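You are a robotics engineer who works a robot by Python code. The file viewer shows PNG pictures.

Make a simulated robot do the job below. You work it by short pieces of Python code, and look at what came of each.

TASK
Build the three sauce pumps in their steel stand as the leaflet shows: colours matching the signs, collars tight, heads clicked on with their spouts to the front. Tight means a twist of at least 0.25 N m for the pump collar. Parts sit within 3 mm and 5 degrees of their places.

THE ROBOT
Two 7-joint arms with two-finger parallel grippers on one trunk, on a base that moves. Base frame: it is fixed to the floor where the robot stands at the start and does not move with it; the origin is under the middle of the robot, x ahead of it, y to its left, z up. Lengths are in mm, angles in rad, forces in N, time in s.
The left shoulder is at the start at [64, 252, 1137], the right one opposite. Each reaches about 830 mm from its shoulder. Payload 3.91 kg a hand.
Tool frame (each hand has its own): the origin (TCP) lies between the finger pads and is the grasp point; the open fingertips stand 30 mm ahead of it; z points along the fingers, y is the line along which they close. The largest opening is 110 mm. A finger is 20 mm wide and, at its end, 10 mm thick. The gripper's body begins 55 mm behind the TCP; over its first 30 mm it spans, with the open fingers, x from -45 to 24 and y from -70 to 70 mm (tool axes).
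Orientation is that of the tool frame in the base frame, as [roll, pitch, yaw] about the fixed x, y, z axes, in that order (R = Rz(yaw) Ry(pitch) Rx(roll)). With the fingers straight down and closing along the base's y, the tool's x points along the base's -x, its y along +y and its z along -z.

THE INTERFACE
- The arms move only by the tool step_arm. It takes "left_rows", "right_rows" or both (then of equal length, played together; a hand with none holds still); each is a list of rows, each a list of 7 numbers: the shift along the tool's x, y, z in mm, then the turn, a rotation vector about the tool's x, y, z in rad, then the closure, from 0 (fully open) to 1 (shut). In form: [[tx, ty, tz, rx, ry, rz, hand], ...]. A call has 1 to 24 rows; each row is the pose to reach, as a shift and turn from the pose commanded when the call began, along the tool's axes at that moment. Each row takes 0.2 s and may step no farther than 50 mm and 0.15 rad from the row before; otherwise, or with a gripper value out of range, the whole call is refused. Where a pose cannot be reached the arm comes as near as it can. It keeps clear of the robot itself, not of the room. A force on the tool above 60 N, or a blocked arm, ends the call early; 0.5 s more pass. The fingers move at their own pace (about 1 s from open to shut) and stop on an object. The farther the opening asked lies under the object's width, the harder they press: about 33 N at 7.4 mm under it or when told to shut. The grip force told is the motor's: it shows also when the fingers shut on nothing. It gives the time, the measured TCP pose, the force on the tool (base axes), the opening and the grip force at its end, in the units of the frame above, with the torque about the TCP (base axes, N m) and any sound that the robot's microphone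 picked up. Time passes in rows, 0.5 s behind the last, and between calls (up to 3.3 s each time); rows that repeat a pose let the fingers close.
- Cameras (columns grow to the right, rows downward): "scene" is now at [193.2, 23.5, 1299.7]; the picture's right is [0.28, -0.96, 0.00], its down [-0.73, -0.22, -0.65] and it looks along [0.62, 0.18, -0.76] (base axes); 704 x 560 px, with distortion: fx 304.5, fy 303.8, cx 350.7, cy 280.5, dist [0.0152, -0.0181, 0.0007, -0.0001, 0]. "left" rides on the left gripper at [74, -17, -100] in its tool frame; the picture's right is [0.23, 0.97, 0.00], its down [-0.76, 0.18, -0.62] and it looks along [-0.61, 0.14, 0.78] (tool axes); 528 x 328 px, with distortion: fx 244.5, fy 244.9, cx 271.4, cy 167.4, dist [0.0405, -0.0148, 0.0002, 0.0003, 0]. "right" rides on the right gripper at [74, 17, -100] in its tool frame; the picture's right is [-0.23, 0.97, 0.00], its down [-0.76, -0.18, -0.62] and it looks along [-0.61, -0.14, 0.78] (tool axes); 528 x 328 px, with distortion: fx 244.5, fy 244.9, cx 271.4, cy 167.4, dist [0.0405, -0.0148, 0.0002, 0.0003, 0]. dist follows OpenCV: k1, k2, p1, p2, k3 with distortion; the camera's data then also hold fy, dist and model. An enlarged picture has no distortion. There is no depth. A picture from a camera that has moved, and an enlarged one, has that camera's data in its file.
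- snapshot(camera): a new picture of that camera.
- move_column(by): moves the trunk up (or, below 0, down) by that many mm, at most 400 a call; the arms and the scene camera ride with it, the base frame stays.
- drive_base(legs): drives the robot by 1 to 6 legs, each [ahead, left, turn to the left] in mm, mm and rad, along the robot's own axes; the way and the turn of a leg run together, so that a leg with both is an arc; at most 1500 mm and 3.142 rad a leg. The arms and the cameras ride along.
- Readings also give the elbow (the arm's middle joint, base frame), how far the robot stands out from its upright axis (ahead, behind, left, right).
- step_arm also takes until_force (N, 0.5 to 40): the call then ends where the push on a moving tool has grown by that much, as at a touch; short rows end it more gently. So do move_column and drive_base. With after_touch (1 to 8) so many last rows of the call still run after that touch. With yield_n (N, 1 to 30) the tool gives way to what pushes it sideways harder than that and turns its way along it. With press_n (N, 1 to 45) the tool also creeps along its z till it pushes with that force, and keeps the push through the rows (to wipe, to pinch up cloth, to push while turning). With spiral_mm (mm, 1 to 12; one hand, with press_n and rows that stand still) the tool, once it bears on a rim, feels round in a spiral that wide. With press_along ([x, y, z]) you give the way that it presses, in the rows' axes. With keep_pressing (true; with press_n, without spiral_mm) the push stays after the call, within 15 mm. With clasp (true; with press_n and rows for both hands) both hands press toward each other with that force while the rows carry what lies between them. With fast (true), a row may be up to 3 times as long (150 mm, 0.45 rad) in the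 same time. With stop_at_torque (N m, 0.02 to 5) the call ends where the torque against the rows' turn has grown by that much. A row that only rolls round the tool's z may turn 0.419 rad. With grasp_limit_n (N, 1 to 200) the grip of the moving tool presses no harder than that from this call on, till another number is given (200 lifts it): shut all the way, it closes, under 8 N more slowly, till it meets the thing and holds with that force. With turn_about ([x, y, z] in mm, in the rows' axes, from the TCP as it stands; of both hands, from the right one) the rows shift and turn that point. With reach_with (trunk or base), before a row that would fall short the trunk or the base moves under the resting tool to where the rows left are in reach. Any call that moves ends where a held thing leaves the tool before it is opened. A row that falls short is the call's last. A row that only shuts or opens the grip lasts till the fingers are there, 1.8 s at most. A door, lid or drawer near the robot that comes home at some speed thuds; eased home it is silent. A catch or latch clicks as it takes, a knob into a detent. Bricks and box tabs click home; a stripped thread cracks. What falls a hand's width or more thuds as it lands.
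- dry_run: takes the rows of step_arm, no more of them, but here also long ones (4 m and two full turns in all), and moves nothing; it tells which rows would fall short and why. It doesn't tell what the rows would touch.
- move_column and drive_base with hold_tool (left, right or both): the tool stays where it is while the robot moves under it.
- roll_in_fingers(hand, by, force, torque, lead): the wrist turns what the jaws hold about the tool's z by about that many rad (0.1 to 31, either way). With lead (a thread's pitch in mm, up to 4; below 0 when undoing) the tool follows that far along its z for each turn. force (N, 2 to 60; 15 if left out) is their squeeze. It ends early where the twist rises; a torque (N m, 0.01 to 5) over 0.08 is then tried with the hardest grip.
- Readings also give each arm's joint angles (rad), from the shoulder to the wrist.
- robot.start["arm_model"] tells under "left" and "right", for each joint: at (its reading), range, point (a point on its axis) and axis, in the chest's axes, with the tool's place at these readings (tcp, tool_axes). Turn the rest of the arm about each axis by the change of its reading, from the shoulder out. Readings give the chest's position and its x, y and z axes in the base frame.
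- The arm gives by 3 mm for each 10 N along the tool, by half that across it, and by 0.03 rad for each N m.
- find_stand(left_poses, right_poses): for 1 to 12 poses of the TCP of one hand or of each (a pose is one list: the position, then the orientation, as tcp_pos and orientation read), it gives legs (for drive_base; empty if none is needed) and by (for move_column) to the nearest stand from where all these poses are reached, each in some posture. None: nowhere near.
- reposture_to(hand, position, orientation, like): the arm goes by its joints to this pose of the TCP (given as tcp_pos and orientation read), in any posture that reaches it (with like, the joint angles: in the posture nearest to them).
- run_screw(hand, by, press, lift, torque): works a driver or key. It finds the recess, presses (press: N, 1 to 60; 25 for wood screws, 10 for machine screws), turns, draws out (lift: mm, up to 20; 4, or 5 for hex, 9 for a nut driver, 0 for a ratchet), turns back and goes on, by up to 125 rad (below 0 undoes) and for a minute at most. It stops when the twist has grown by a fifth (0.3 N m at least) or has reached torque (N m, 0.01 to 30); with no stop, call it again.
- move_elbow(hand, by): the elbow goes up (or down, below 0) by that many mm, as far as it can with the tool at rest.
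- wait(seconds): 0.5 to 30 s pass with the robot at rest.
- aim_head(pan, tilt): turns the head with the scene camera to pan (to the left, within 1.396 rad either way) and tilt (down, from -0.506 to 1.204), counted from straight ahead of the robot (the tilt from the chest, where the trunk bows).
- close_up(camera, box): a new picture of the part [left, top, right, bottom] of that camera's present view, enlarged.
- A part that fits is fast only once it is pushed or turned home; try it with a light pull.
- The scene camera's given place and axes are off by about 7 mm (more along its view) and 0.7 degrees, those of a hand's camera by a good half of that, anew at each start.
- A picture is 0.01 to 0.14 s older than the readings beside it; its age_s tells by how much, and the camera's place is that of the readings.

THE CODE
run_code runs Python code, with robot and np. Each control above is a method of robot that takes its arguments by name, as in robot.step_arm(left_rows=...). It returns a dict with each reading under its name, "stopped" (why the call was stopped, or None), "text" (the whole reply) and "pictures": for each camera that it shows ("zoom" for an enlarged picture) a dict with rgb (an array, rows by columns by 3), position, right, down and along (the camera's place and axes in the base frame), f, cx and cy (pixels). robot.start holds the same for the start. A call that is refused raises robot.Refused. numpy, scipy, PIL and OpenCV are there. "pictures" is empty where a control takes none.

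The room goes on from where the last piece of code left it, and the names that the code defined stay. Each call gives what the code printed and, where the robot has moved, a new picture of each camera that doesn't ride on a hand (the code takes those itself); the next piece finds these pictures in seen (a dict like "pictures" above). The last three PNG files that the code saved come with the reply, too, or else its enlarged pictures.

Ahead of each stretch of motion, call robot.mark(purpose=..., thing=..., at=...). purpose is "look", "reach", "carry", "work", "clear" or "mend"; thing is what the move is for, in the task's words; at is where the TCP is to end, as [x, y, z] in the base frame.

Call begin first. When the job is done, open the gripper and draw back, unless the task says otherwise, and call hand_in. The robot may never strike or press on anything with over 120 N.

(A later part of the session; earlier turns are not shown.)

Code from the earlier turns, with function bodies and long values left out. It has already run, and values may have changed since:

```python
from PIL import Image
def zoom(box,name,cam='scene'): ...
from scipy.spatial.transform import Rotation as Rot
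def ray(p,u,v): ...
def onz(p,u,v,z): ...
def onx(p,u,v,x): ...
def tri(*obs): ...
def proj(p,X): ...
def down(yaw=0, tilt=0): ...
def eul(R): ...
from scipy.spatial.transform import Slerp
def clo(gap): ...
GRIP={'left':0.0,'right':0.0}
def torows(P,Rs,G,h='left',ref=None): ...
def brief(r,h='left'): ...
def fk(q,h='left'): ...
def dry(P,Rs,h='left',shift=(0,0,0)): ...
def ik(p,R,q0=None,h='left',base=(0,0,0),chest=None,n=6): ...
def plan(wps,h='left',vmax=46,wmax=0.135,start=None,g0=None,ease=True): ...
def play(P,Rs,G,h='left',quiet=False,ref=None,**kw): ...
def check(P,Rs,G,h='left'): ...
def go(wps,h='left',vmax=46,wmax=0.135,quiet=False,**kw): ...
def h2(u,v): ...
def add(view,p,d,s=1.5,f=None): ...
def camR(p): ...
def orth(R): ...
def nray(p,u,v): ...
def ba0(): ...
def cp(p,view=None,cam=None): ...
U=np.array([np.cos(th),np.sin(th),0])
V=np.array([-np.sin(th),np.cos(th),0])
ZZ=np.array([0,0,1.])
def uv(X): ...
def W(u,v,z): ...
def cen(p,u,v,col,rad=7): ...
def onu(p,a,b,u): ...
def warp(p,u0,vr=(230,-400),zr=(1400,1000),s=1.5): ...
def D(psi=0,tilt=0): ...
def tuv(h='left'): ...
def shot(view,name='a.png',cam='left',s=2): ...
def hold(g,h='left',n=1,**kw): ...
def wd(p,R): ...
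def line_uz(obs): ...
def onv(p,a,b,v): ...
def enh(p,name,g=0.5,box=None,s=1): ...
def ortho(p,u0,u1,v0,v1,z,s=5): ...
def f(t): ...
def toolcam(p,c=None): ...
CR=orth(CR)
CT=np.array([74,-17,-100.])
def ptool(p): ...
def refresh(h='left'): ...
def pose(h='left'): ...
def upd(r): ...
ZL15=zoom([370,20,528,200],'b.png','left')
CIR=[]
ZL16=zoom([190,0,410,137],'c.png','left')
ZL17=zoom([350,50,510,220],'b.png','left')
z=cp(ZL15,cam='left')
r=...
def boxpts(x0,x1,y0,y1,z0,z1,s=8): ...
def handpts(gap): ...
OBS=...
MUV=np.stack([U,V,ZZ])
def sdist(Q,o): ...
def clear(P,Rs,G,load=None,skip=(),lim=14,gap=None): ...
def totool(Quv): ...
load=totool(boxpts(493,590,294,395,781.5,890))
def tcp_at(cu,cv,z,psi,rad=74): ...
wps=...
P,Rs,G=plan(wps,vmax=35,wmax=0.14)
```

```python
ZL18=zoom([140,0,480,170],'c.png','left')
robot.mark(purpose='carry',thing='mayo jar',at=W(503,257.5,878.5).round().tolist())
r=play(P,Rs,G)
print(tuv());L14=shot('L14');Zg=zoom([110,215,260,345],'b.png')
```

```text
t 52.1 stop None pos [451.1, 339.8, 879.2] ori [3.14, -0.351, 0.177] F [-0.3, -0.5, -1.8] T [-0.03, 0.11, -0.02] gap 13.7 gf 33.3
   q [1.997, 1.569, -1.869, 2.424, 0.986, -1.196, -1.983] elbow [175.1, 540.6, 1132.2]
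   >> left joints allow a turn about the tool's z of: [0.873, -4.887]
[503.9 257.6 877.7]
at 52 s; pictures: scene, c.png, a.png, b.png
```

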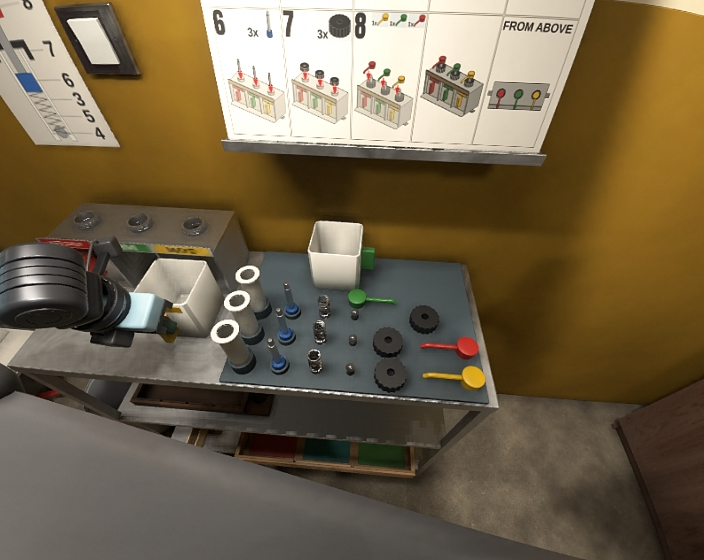

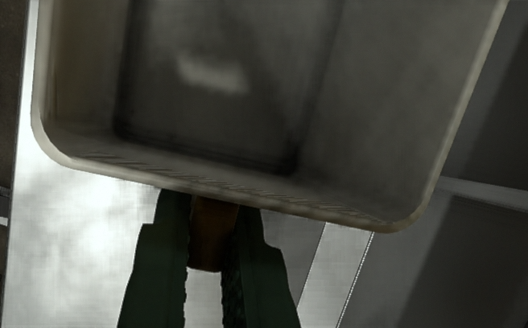

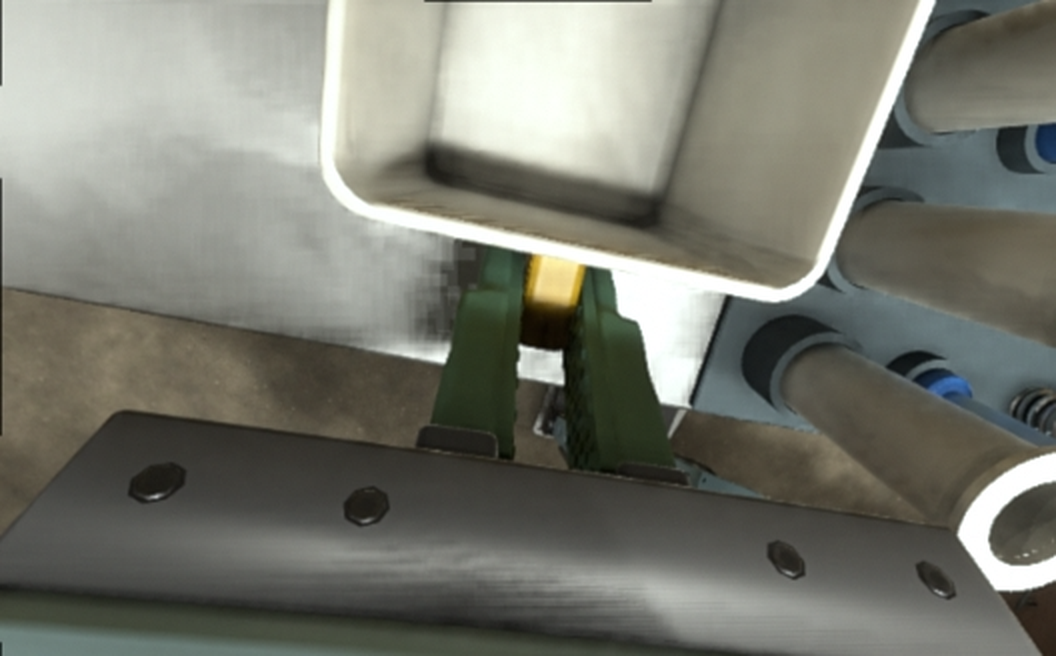

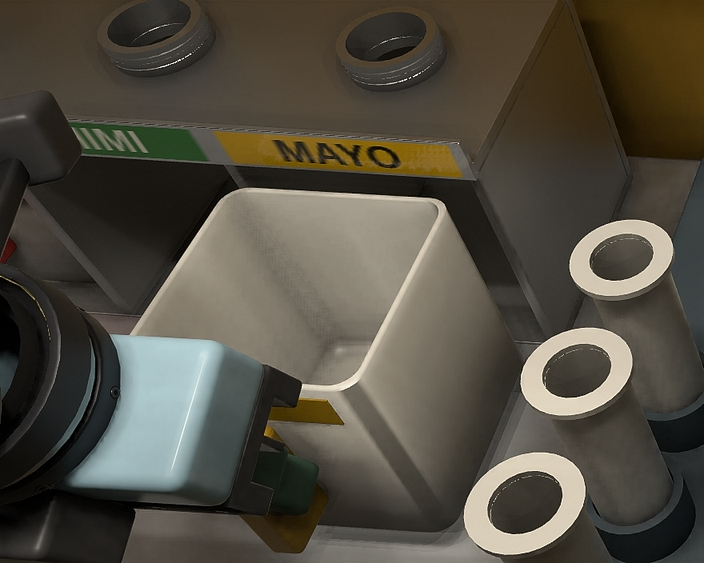

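```python
Zi=zoom([140,240,240,320],'b.png');zi=cp(Zi,cam='scene')
Image.fromarray(ortho(zi,515,650,190,325,901,6)).save('a.png');enh(Zi,'b.png',0.6)
```

```text
at 52 s; pictures: a.png, b.png
```

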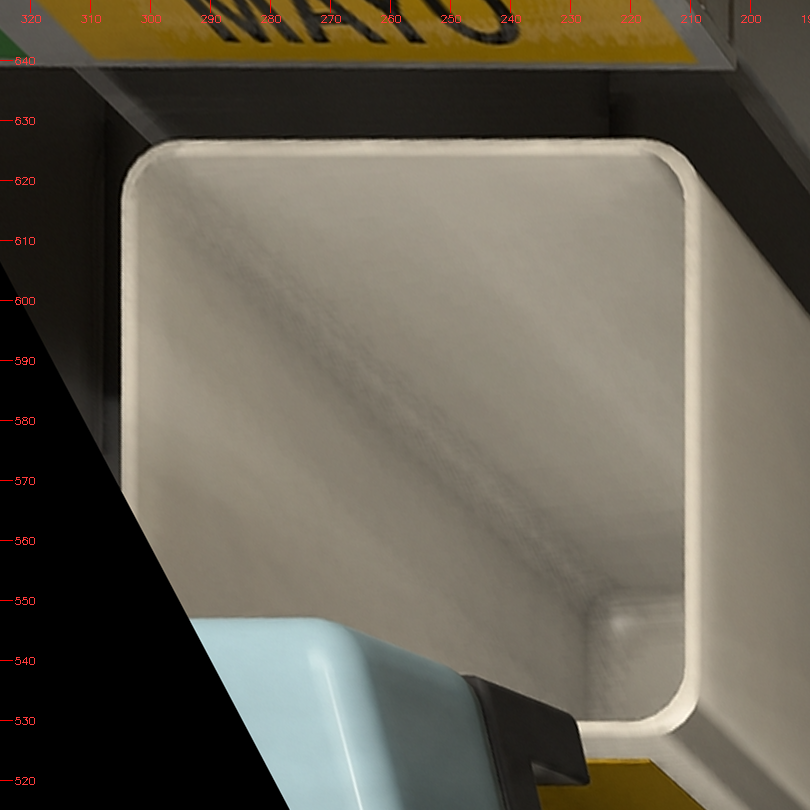

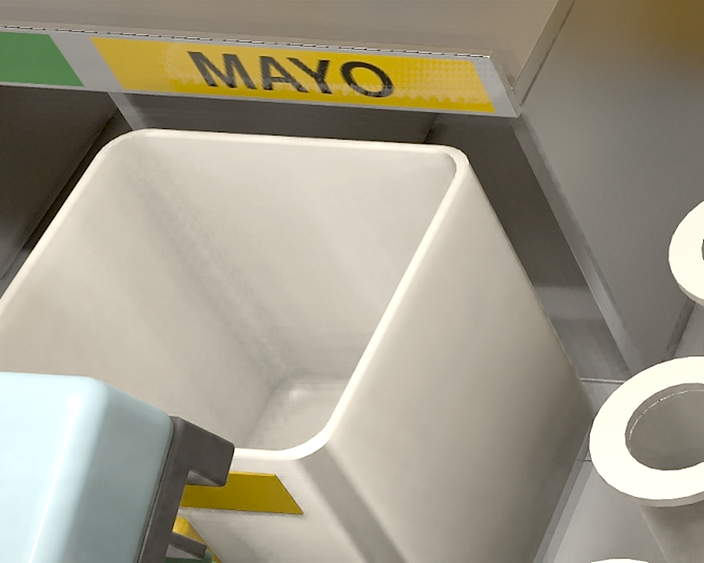

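```python
p0,R0=pose()
robot.mark(purpose='carry',thing='mayo jar',at=(p0+125*U).round().tolist())
r=go([(p0+6*U+0.4*V+0.8*ZZ,),(p0+131*U+0.4*V+0.8*ZZ,)],vmax=12,until_force=6)
print(tuv())
if tuv()[0]>620:
    p0,R0=pose();r=go([(p0-10*ZZ,)],vmax=3,until_force=3);print(tuv())
L15=shot('L15');Zg=zoom([110,215,260,345],'b.png')
```

```text
t 58.1 stop stopped in row 13 (left hand): the force on the tool changed by as much as was asked; the commanded pose now lies on the row's line, as far along as the tool got pos [576.7, 362.0, 880.4] ori [3.14, -0.351, 0.177] F [-1.2, -0.1, -1.5] T [-0.01, 0.08, -0.07] gap 13.7 gf 32.8
   q [2.005, 1.293, -1.808, 1.977, 1.164, -1.124, -2.164] elbow [266.2, 523.0, 1133.8]
   >> left joints allow a turn about the tool's z of: [0.873, -5.236] | stopped in row 13 (left hand): the force on the tool changed by as much as was asked; the commanded pose now lies on the row's line, as far along as the tool got
[630.3 257.8 879.9]
t 59.5 stop stopped in row 4 (left hand): the force on the tool changed by as much as was asked; the commanded pose now lies on the row's line, as far along as the tool got pos [577.4, 361.4, 874.8] ori [3.14, -0.352, 0.18] F [-1.0, -0.2, -1.4] T [-0.01, 0.04, -0.04] gap 13.7 gf 33.5
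   q [1.993, 1.292, -1.808, 1.974, 1.152, -1.114, -2.159] elbow [266.9, 520.9, 1131.9]
   >> left joints allow a turn about the tool's z of: [0.873, -5.236] | stopped in row 4 (left hand): the force on the tool changed by as much as was asked; the commanded pose now lies on the row's line, as far along as the tool got
[630.2 257.  874.4]
at 59 s; pictures: scene, a.png, b.png
```

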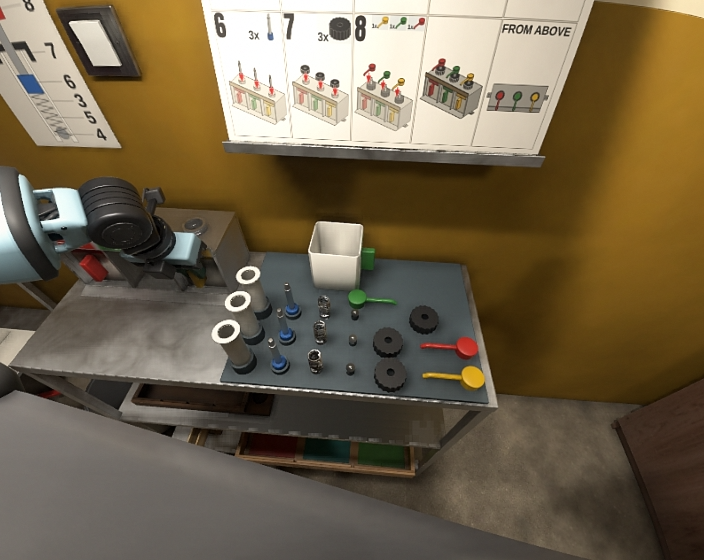

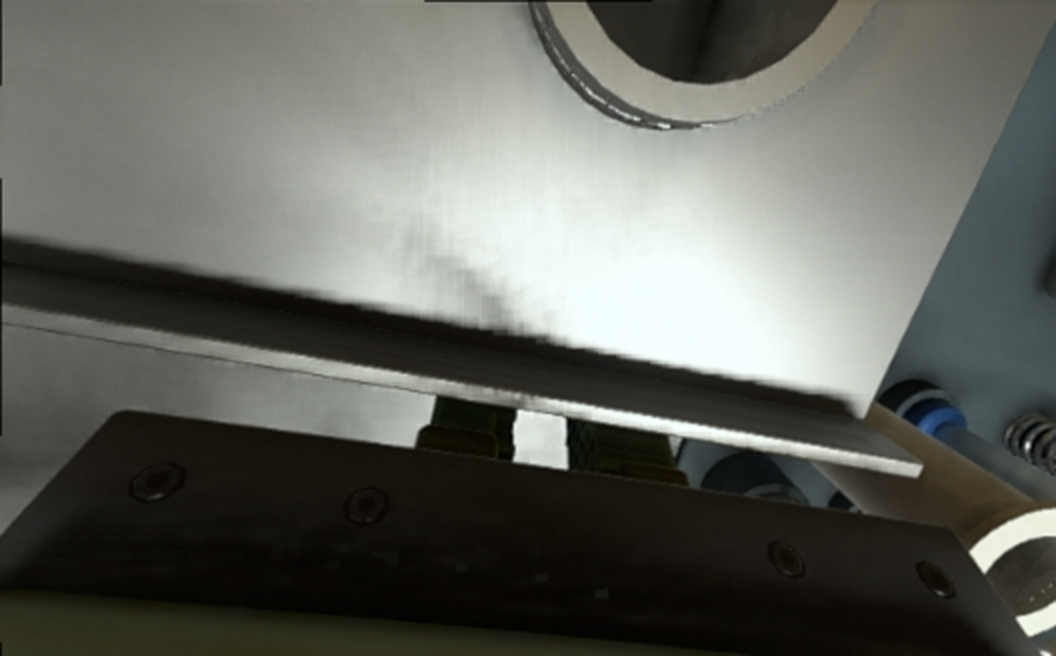

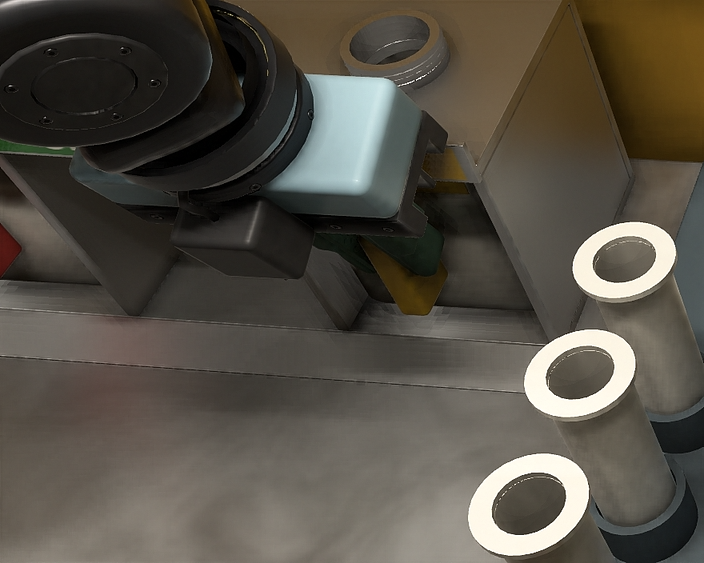

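```python
CIR.append(('L15',zoom([250,0,450,124],'c.png','left'),['nY']))
robot.mark(purpose='clear',thing='mayo jar',at=W(598,257,895).round().tolist())
r=hold(clo(34))
wps=[(W(603,257,888),None,clo(36)),(W(570,250,975),D(-150,-5),clo(60)),(W(560,150,1000),D(-70,15),clo(100)),(W(595,20,985),D(-10,33),0.0),(W(635,-16,944),D(-1.3,35),0.0)]
P,Rs,G=plan(wps,wmax=0.145);print(clear(P,Rs,G),check(P,Rs,G),len(P))
```

```text
t 60.0 stop None pos [577.5, 361.5, 874.9] ori [3.139, -0.352, 0.18] F [0.3, -0.5, 0.2] T [0.03, -0.02, 0.0] gap 33.4 gf 0.0
   q [1.993, 1.292, -1.808, 1.974, 1.152, -1.112, -2.159] elbow [266.9, 520.9, 1131.9]
   >> left joints allow a turn about the tool's z of: [0.873, -5.236]
({('finger', 'stand'): (-4.5, 0), ('finger', 'sign'): (10.4, 0), ('body', 'sign'): (11.7, 0)}, 'wrist dist', 324, 397) every row is in reach 25
at 60 s; pictures: scene, c.png
```

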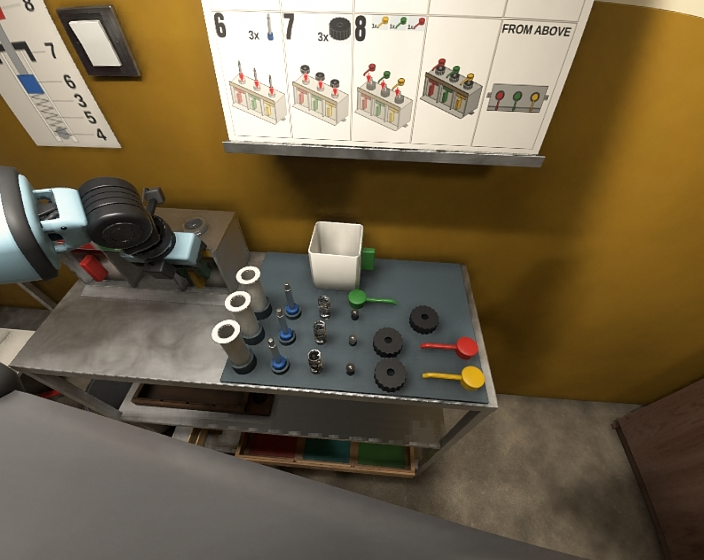

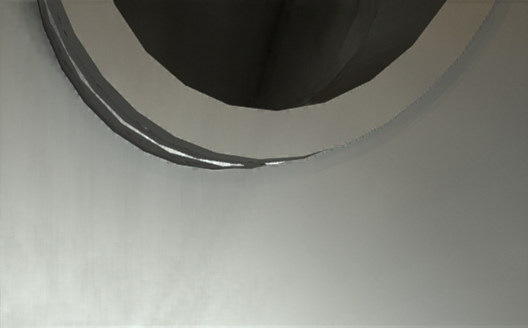

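```python
P,Rs,G=plan(wps,vmax=48,wmax=0.149);print(len(P))
robot.mark(purpose='reach',thing='chimi jar',at=W(635,-16,944).round().tolist())
r=play(P,Rs,G)
print(tuv());L16=shot('L16')
ZL19=zoom([170,40,390,177],'c.png','left');z=cp(ZL19,cam='left')
Image.fromarray(ortho(z,645,775,-100,50,898,5)).save('b.png')
```

```text
24
t 65.2 stop None pos [627.8, 95.5, 943.0] ori [3.137, 0.61, -2.996] F [0.0, -0.3, -0.1] T [0.0, -0.01, 0.01] gap 107.7 gf 0.1
   q [2.03, 0.607, -1.7, 1.993, 0.902, -1.459, 1.607] elbow [436.6, 373.0, 1136.2]
   >> left joints allow a turn about the tool's z of: [5.061, -2.793]
[635.9 -15.  943. ]
at 65 s; pictures: scene, a.png, c.png, b.png
```

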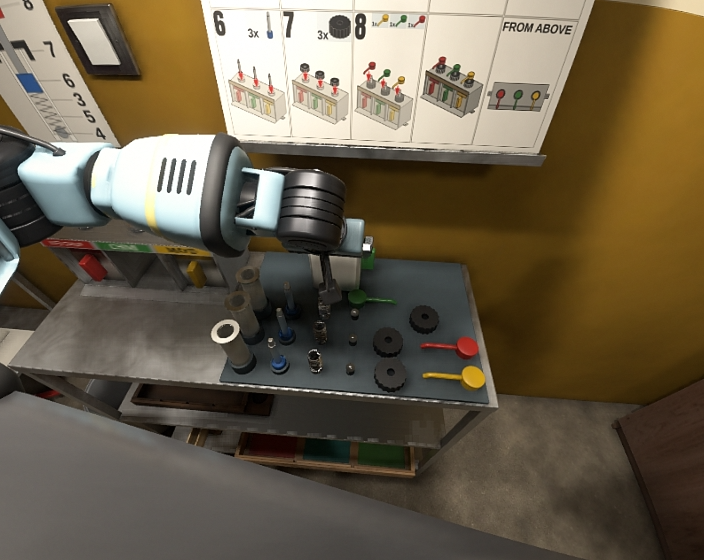

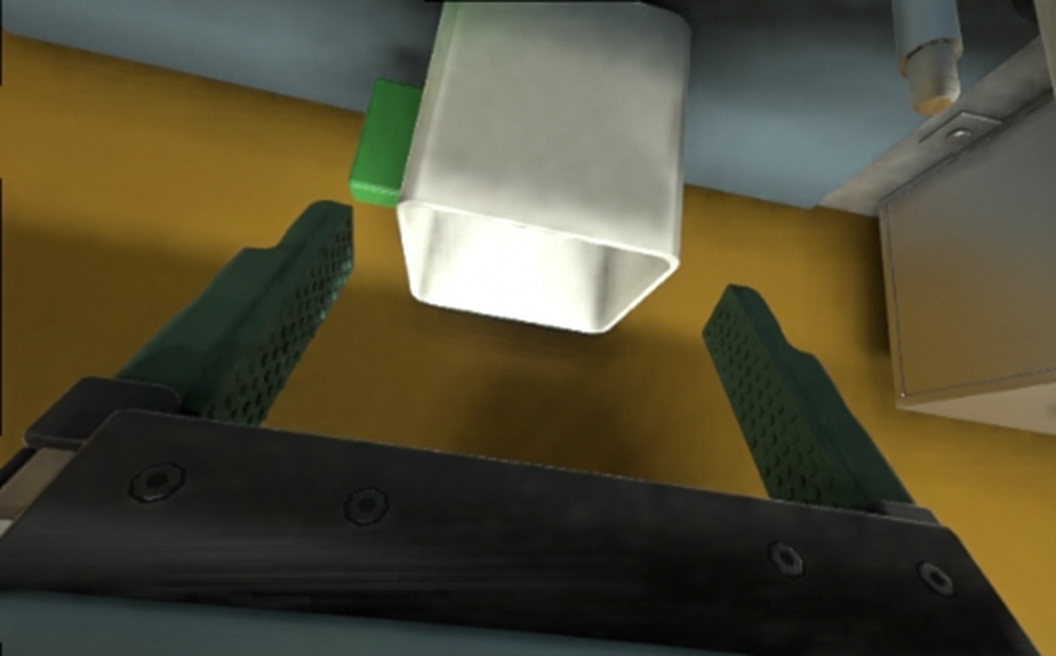

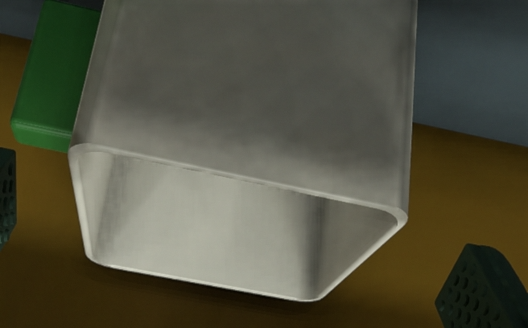

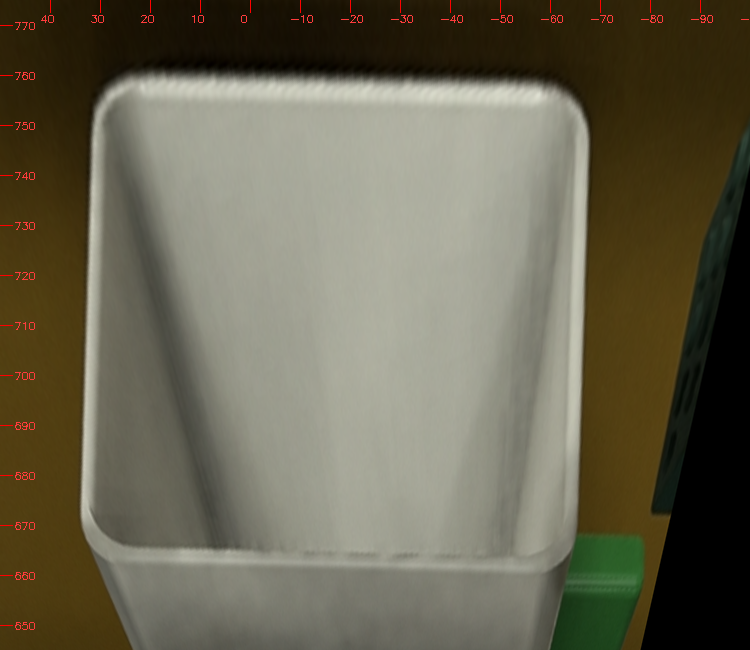

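```python
robot.mark(purpose='reach',thing='chimi jar',at=W(673,-16,888).round().tolist())
r=go([(W(644,-15.6,931),D(-1.7,35),0.0),(W(673,-16.1,888),D(-1.7,35),0.0)],vmax=14,until_force=5)
if not r['stopped']:
    r=hold(1.0)
print(tuv());L17=shot('L17')
del OBS['jarG']
load=np.vstack([totool(boxpts(662,760,-66,34,789.5,898)),totool(boxpts(703,718,-93,-66,823,877))])
wps=[(W(672,-16,925),),(W(648,-12,975),),(W(612,25,1025),D(-5,35)),(W(575,170,1035),D(-35,35)),(W(553,330,1020),D(-75,35)),(W(550,402,975),D(-90,35)),(W(550,402,891),)]
P,Rs,G=plan(wps,vmax=44);print(clear(P,Rs,G,load,gap=100),check(P,Rs,G),len(P))
```

```text
t 68.2 stop None pos [664.1, 99.3, 888.1] ori [-3.139, 0.61, -2.994] F [0.6, -0.2, 0.0] T [0.01, 0.04, 0.0] gap 107.7 gf 0.0
   q [1.93, 0.572, -1.744, 1.824, 0.808, -1.321, 1.56] elbow [438.6, 364.9, 1108.9]
   >> left joints allow a turn about the tool's z of: [5.061, -2.793]
t 69.2 stop None pos [664.3, 99.0, 888.3] ori [-3.139, 0.611, -3.003] F [-0.8, 0.7, 0.9] T [-0.04, 0.0, 0.04] gap 99.6 gf 32.8
   q [1.93, 0.574, -1.744, 1.824, 0.808, -1.316, 1.555] elbow [438.6, 364.9, 1108.9]
   >> left joints allow a turn about the tool's z of: [5.061, -2.793]
[673.5 -16.9 889. ]
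({('load', 'mat'): (8.7, 0), ('load', 'hG'): (9.4, 0), ('load', 'sign'): (-0.9, 12), ('load', 'stand'): (10.5, 12), ('load', 'table'): (10.2, 17)}, 'wrist dist', 308, 505) every row is in reach 18
at 69 s; pictures: scene, a.png
```

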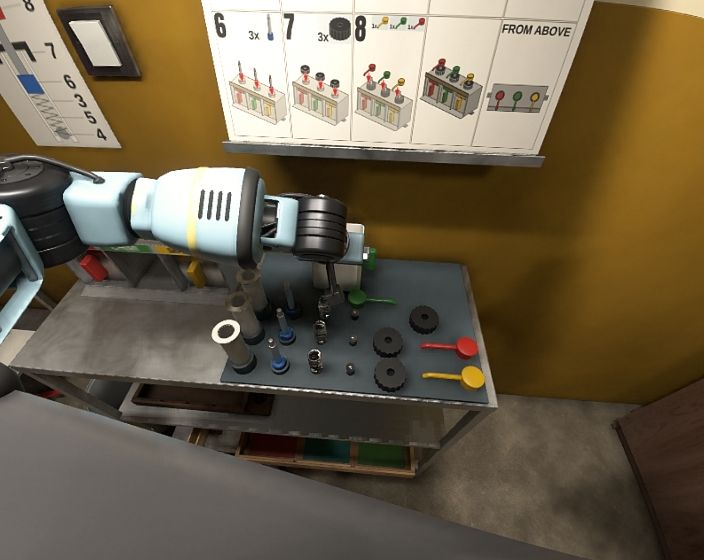

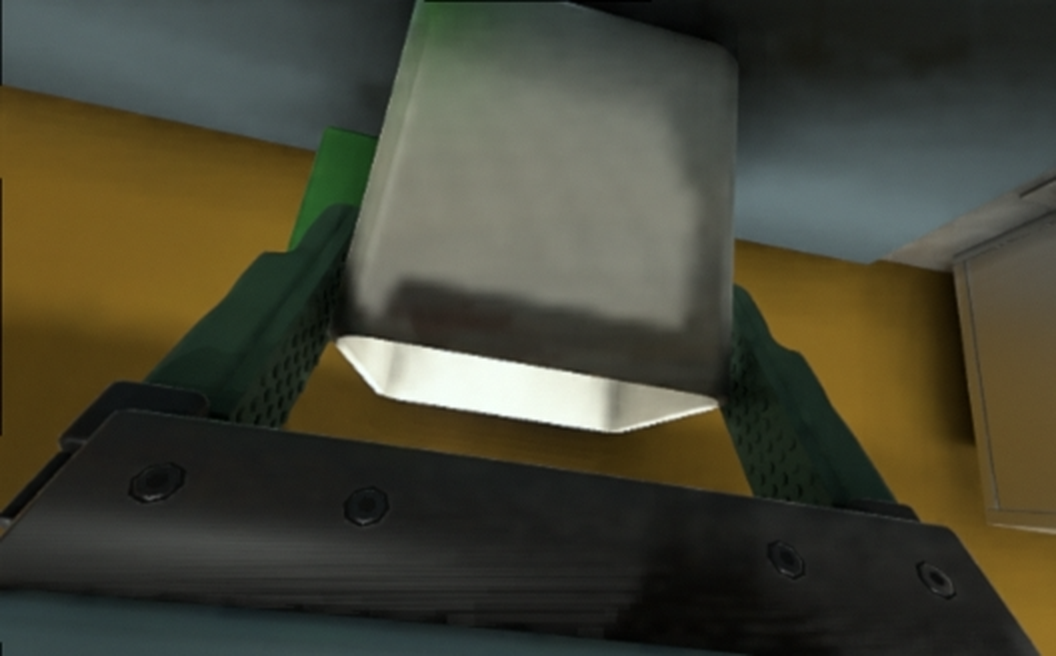

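```python
wps=[(W(672,-16,925),),(W(648,-12,975),),(W(612,25,1030),D(-5,35)),(W(572,170,1046),D(-38,35)),(W(548,330,1044),D(-80,35)),(W(548,402,975),D(-90,35)),(W(548,402,891),)]
P,Rs,G=plan(wps,vmax=44);c=clear(P,Rs,G,load,gap=100);print(c,check(P,Rs,G),len(P))
assert all(v[0]>6 for v in c[0].values())
robot.mark(purpose='carry',thing='chimi jar',at=W(548,402,881).round().tolist())
r=play(P,Rs,G,quiet=True)
r=go([(W(548,402,873),)],vmax=4,until_force=3.5)
print(tuv());L18=shot('L18')
```

```text
({('load', 'mat'): (8.7, 0), ('load', 'hG'): (9.4, 0), ('load', 'table'): (10.2, 18)}, 'wrist dist', 311, 504) every row is in reach 19
t 75.2 stop stopped in row 6 (left hand): the force on the tool changed by as much as was asked; the commanded pose now lies on the row's line, as far along as the tool got pos [468.3, 490.5, 881.5] ori [-3.138, 0.614, 1.746] F [0.2, 0.3, 0.1] T [0.06, 0.01, 0.0] gap 99.6 gf 32.7
   q [1.827, 1.607, -1.691, 1.518, 2.243, -1.264, -1.696] elbow [165.4, 542.2, 1133.5]
   >> left joints allow a turn about the tool's z of: [1.222, -4.712] | stopped in row 6 (left hand): the force on the tool changed by as much as was asked; the commanded pose now lies on the row's line, as far along as the tool got
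[547.1 402.5 881.9]
at 75 s; pictures: scene, a.png
```

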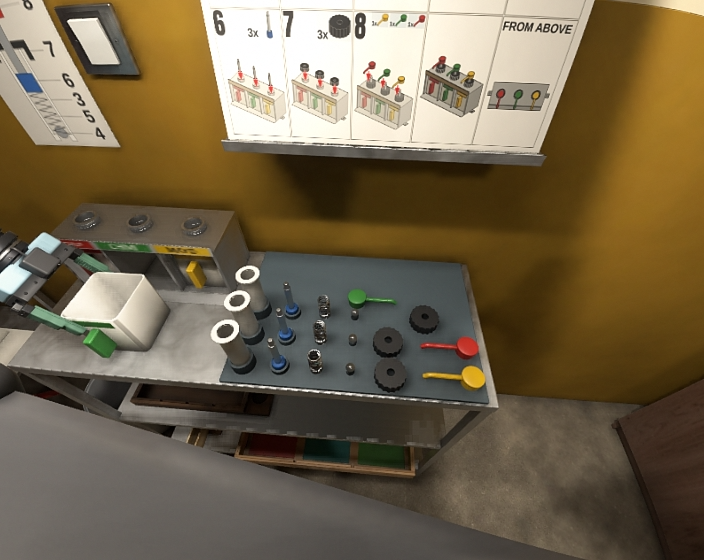

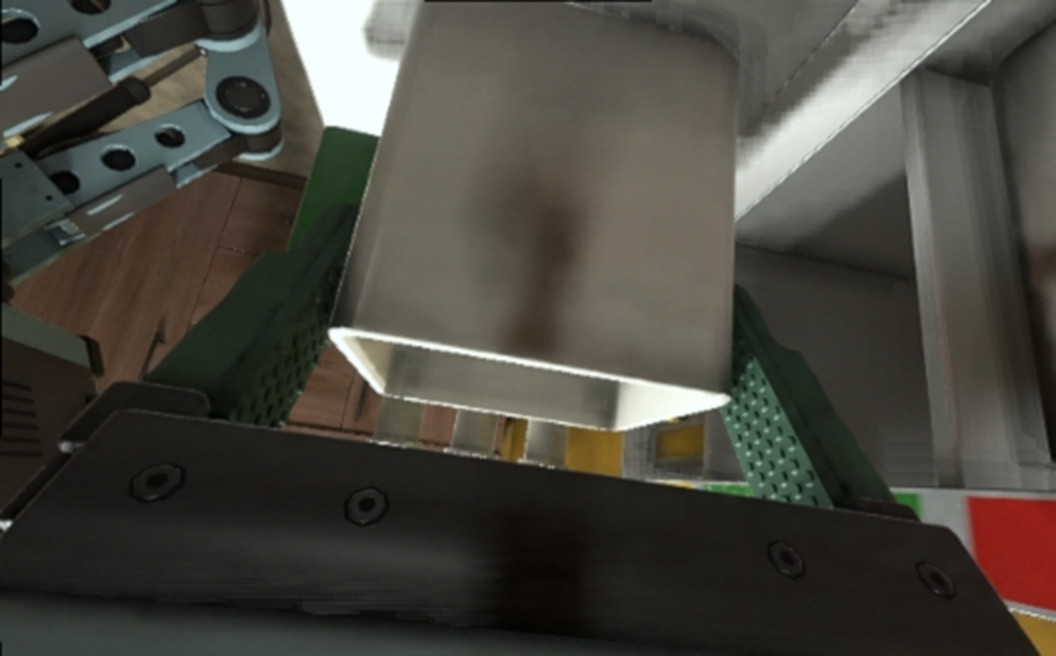

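```python
robot.mark(purpose='clear',thing='chimi jar',at=W(545,425,930).round().tolist())
r=hold(0.0)
OBS['jarG']=('b',497,597,317,414,780,890)
wps=[(W(547,424,929),D(-90,33),0.0),(W(500,410,950),D(-50,30),clo(75)),(W(450,370,930),D(-6,30),clo(42)),(W(443,365.7,909),D(0,30),clo(36))]
P,Rs,G=plan(wps,vmax=40,wmax=0.145);c=clear(P,Rs,G);print(c,check(P,Rs,G),len(P))
assert all(v[0]>3 for v in c[0].values())
robot.mark(purpose='reach',thing='chimi jar handle',at=W(443,365.7,909).round().tolist())
r=play(P,Rs,G)
print(tuv());L19=shot('L19');Zi=zoom([55,240,195,365],'b.png');zi=cp(Zi,cam='scene')
ZL20=zoom([170,20,390,220],'c.png','left');Image.fromarray(ZL20['rgb']).resize((1056,656),Image.LANCZOS).save('c.png')
Image.fromarray(ortho(zi,480,650,295,435,890,5)).save('b.png')
```

```text
t 75.8 stop None pos [468.3, 490.5, 881.4] ori [-3.138, 0.614, 1.746] F [-1.1, -0.2, 0.6] T [-0.03, -0.01, -0.01] gap 110.0 gf 0.1
   q [1.827, 1.607, -1.691, 1.518, 2.241, -1.264, -1.696] elbow [163.8, 541.4, 1132.4]
   >> left joints allow a turn about the tool's z of: [1.222, -4.712]
({('finger', 'sign'): (13.2, 0), ('finger', 'jarG'): (4.2, 0)}, 'wrist dist', 259, 507) every row is in reach 14
t 78.9 stop None pos [372.3, 435.4, 908.4] ori [3.139, 0.527, -2.972] F [0.4, 0.5, -0.1] T [-0.03, 0.05, 0.01] gap 36.1 gf 0.2
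   q [1.749, 2.119, -1.693, 2.505, 0.974, -0.829, 0.785] elbow [2.5, 507.7, 1180.4]
   >> left joints allow a turn about the tool's z of: [5.934, -2.618]
[443.  364.6 909.1]
at 79 s; pictures: scene, a.png, c.png, b.png
```

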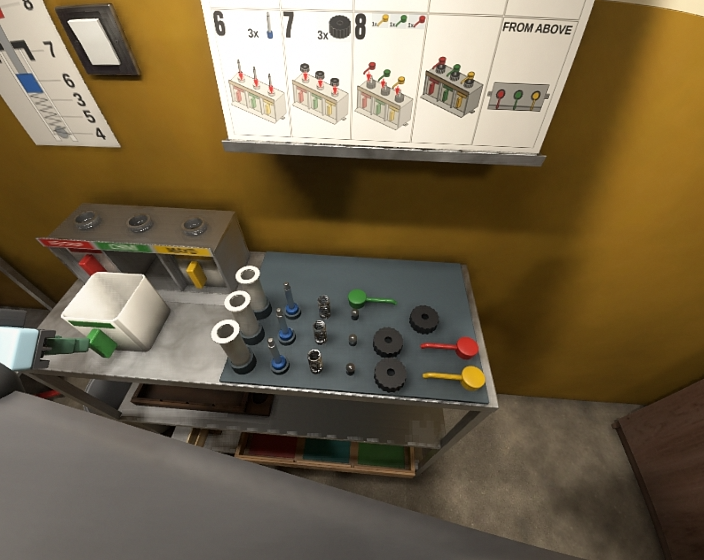

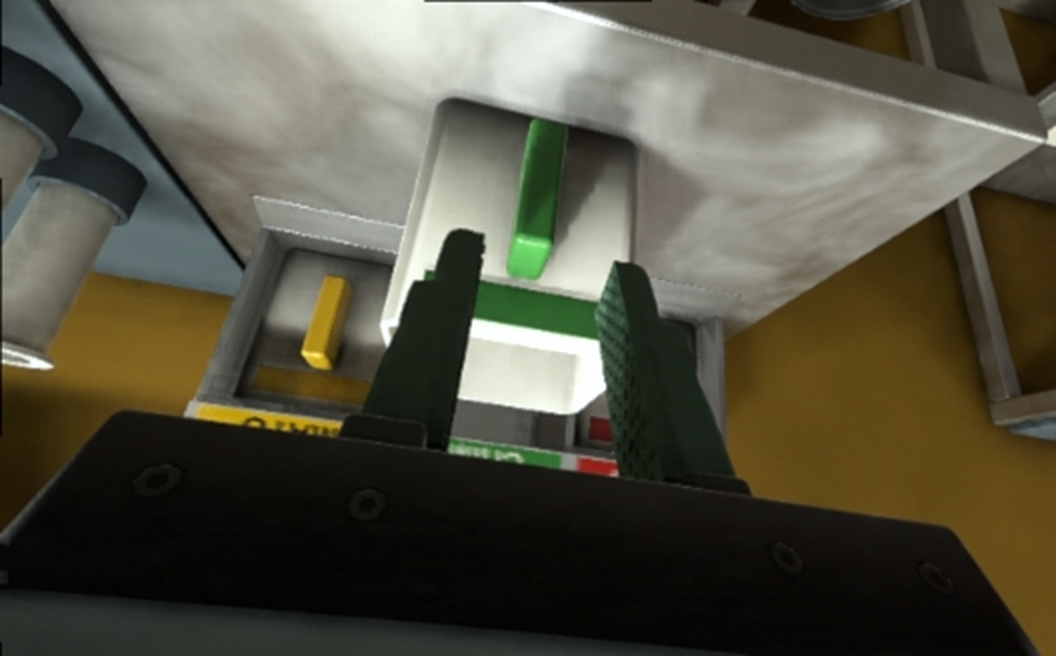

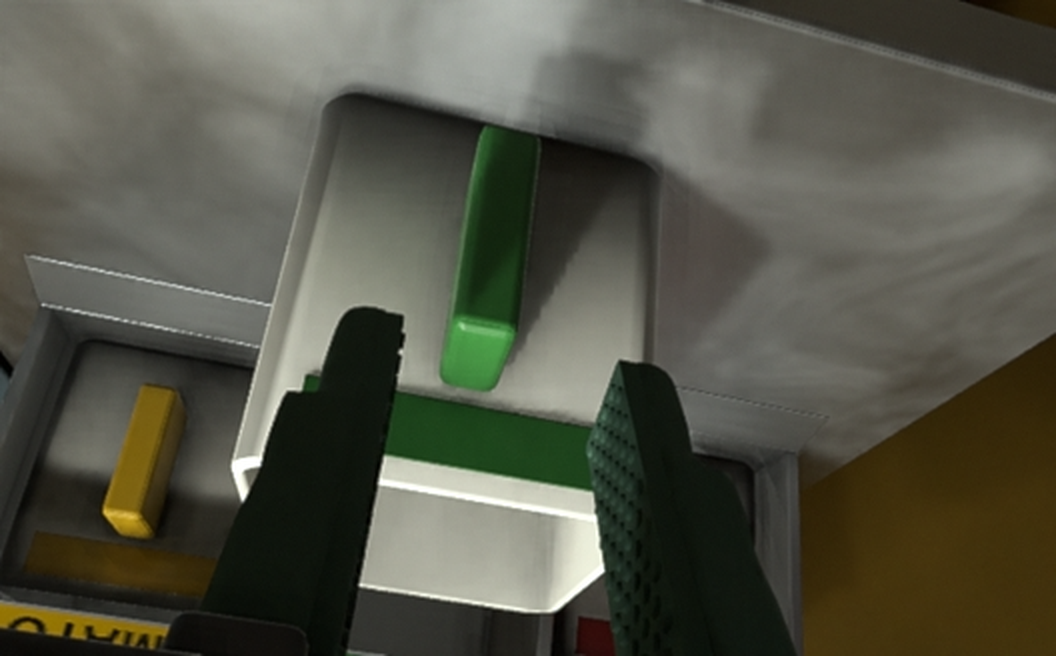

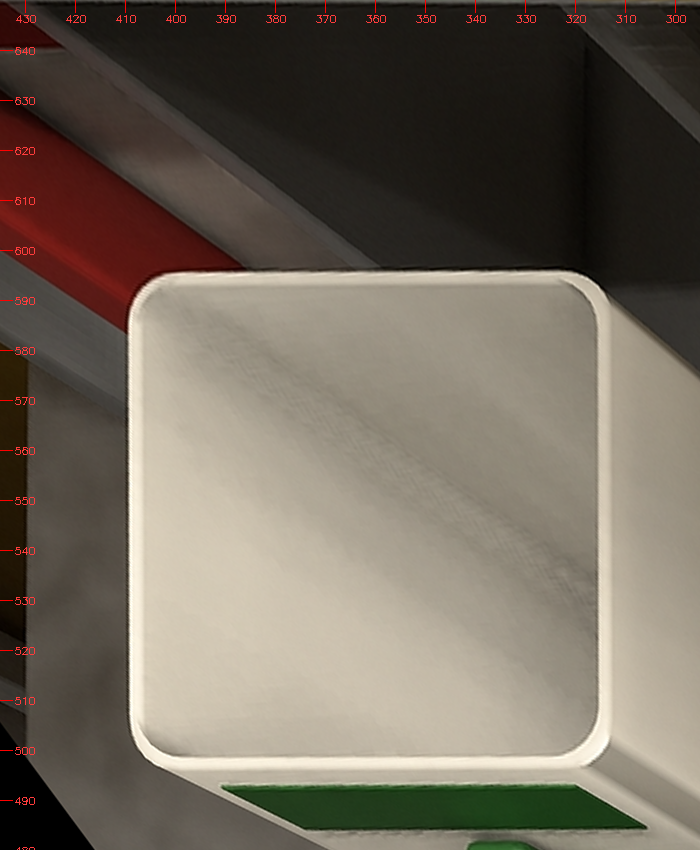

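```python
z=cp(ZL20,cam='left');hv=uv(onu(z,*h2(484,325),472.5));print(hv,uv(onu(z,*h2(510,130),471)))
robot.mark(purpose='reach',thing='chimi jar handle',at=W(468.5,hv[1],865).round().tolist())
r=go([(W(468.5,hv[1],865),D(0,30),clo(30))],vmax=22)
r=hold(1.0);print(tuv());L20=shot('L20')
robot.mark(purpose='carry',thing='chimi jar',at=W(502,364.7,878).round().tolist())
r=go([(W(472,hv[1],877),),(W(502,364.7,878.5),D(0.2,30.5))],vmax=14)
print(tuv());L21=shot('L21');Zi=zoom([70,230,190,326],'c.png');zi=cp(Zi,cam='scene')
Image.fromarray(ortho(zi,520,650,295,435,902,6)).save('b.png')
```

```text
[472.5 361.2 862.5] [471.  360.8 810.8]
t 80.4 stop None pos [398.9, 436.6, 863.9] ori [3.139, 0.522, -2.969] F [-0.3, -1.1, -0.3] T [-0.04, -0.04, 0.01] gap 30.1 gf 0.1
   q [1.78, 1.967, -1.848, 2.402, 0.794, -0.791, 0.922] elbow [45.7, 526.5, 1159.4]
   >> left joints allow a turn about the tool's z of: [6.109, -2.618]
t 81.0 stop None pos [398.9, 436.5, 864.0] ori [3.137, 0.522, -2.969] F [-0.5, 0.3, 0.9] T [-0.02, 0.01, 0.03] gap 13.8 gf 33.1
   q [1.782, 1.967, -1.848, 2.402, 0.794, -0.791, 0.922] elbow [44.2, 526.0, 1159.3]
   >> left joints allow a turn about the tool's z of: [6.109, -2.618]
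[468.8 361.3 863.4]
t 82.4 stop None pos [429.0, 445.4, 879.5] ori [-3.14, 0.529, -2.966] F [0.8, 0.1, -0.9] T [-0.05, 0.11, 0.04] gap 13.8 gf 33.1
   q [1.778, 1.901, -1.747, 2.33, 0.916, -0.82, 0.866] elbow [68.5, 530.2, 1156.3]
   >> left joints allow a turn about the tool's z of: [6.109, -2.269]
[501.7 364.8 879.4]
at 82 s; pictures: scene, a.png, c.png, b.png
```

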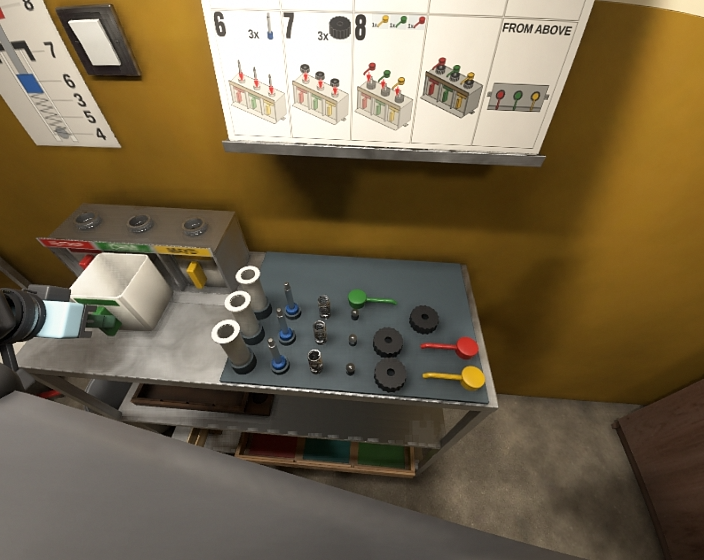

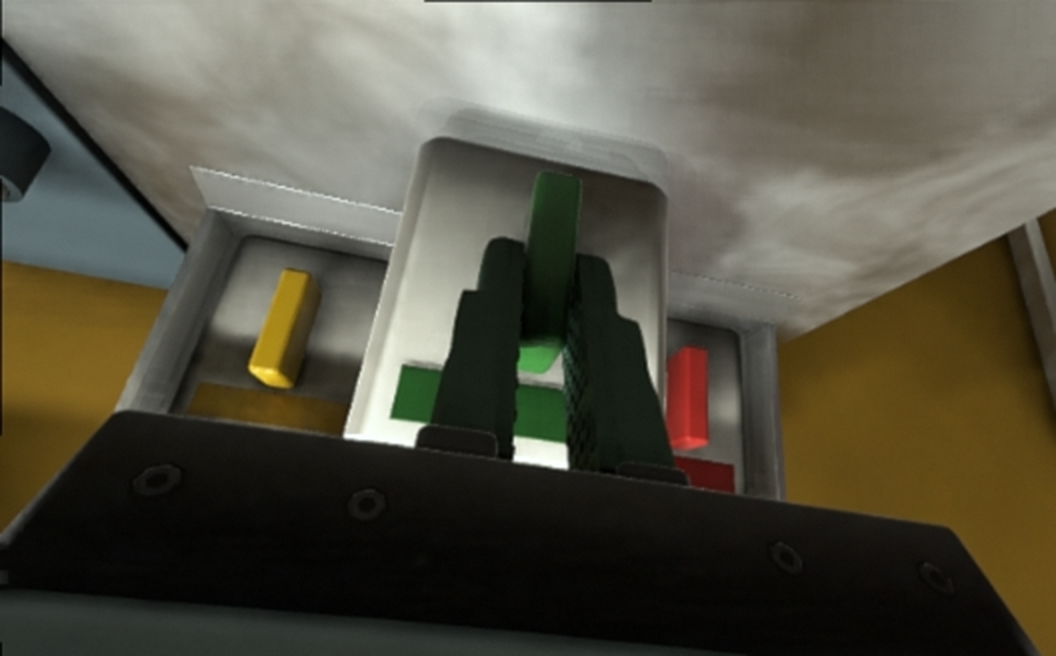

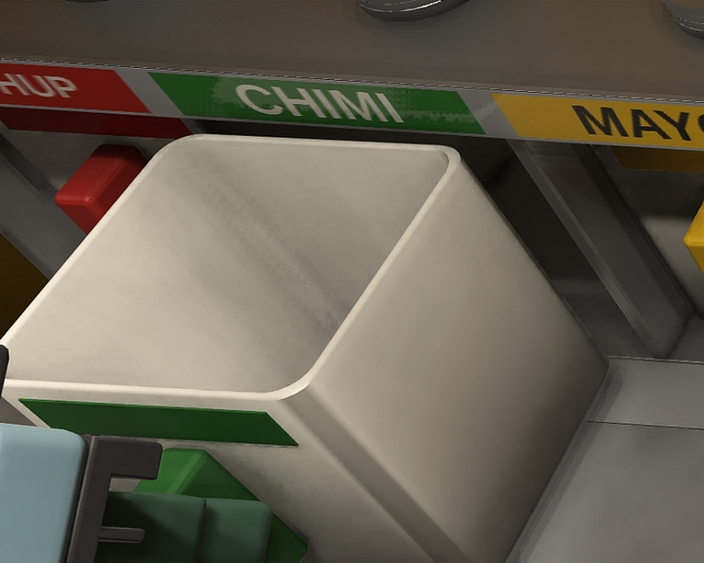

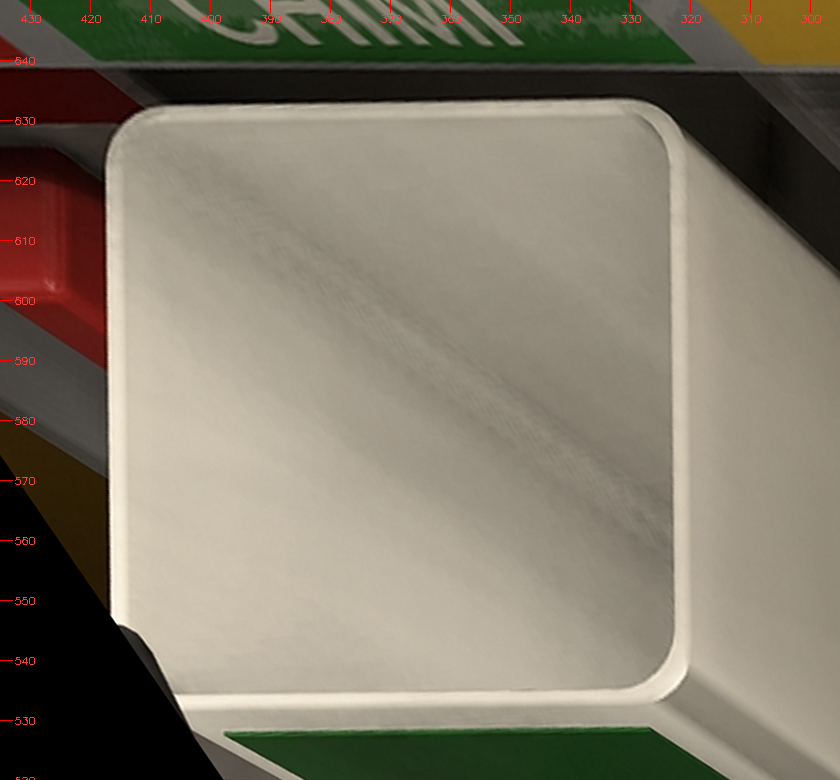

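```python
del OBS['jarG']
p0,R0=pose();Rn=Rot.from_euler('z',np.radians(-0.5)).as_matrix()@R0
q=p0-0.4*V-4.0*ZZ
robot.mark(purpose='carry',thing='chimi jar',at=(q+123*U).round().tolist())
P=np.array([q+1*U]+[q+d*U for d in np.linspace(10,129,11)]);Rs=np.array([Rn]*len(P));G=np.ones(len(P))
r=play(P,Rs,G,until_force=6)
print(tuv())
if tuv()[0]>620:
    p0,R0=pose();r=go([(p0-10*ZZ,)],vmax=3,until_force=3);print(tuv())
L22=shot('L22');Zg=zoom([30,200,230,330],'b.png')
```

```text
t 88.5 stop stopped in row 12 (left hand): the force on the tool changed by as much as was asked; the commanded pose now lies on the row's line, as far along as the tool got pos [552.6, 468.0, 875.6] ori [-3.136, 0.527, -2.965] F [-1.3, -0.7, -1.8] T [-0.08, 0.24, -0.12] gap 13.8 gf 32.6
   q [1.772, 1.562, -1.628, 1.95, 1.079, -0.855, 0.763] elbow [178.8, 538.9, 1134.2]
   >> left joints allow a turn about the tool's z of: [3.665, -2.094] | stopped in row 12 (left hand): the force on the tool changed by as much as was asked; the commanded pose now lies on the row's line, as far along as the tool got
[626.7 364.5 875.4]
t 89.9 stop stopped in row 4 (left hand): the force on the tool changed by as much as was asked; the commanded pose now lies on the row's line, as far along as the tool got pos [553.6, 467.8, 870.2] ori [-3.138, 0.53, -2.967] F [-1.0, -0.5, -1.6] T [0.05, 0.09, 0.0] gap 13.8 gf 33.0
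   q [1.759, 1.559, -1.634, 1.946, 1.061, -0.843, 0.777] elbow [177.4, 539.1, 1129.1]
   >> left joints allow a turn about the tool's z of: [3.665, -2.094] | stopped in row 4 (left hand): the force on the tool changed by as much as was asked; the commanded pose now lies on the row's line, as far along as the tool got
[625.8 365.4 869.1]
at 90 s; pictures: scene, a.png, b.png
```

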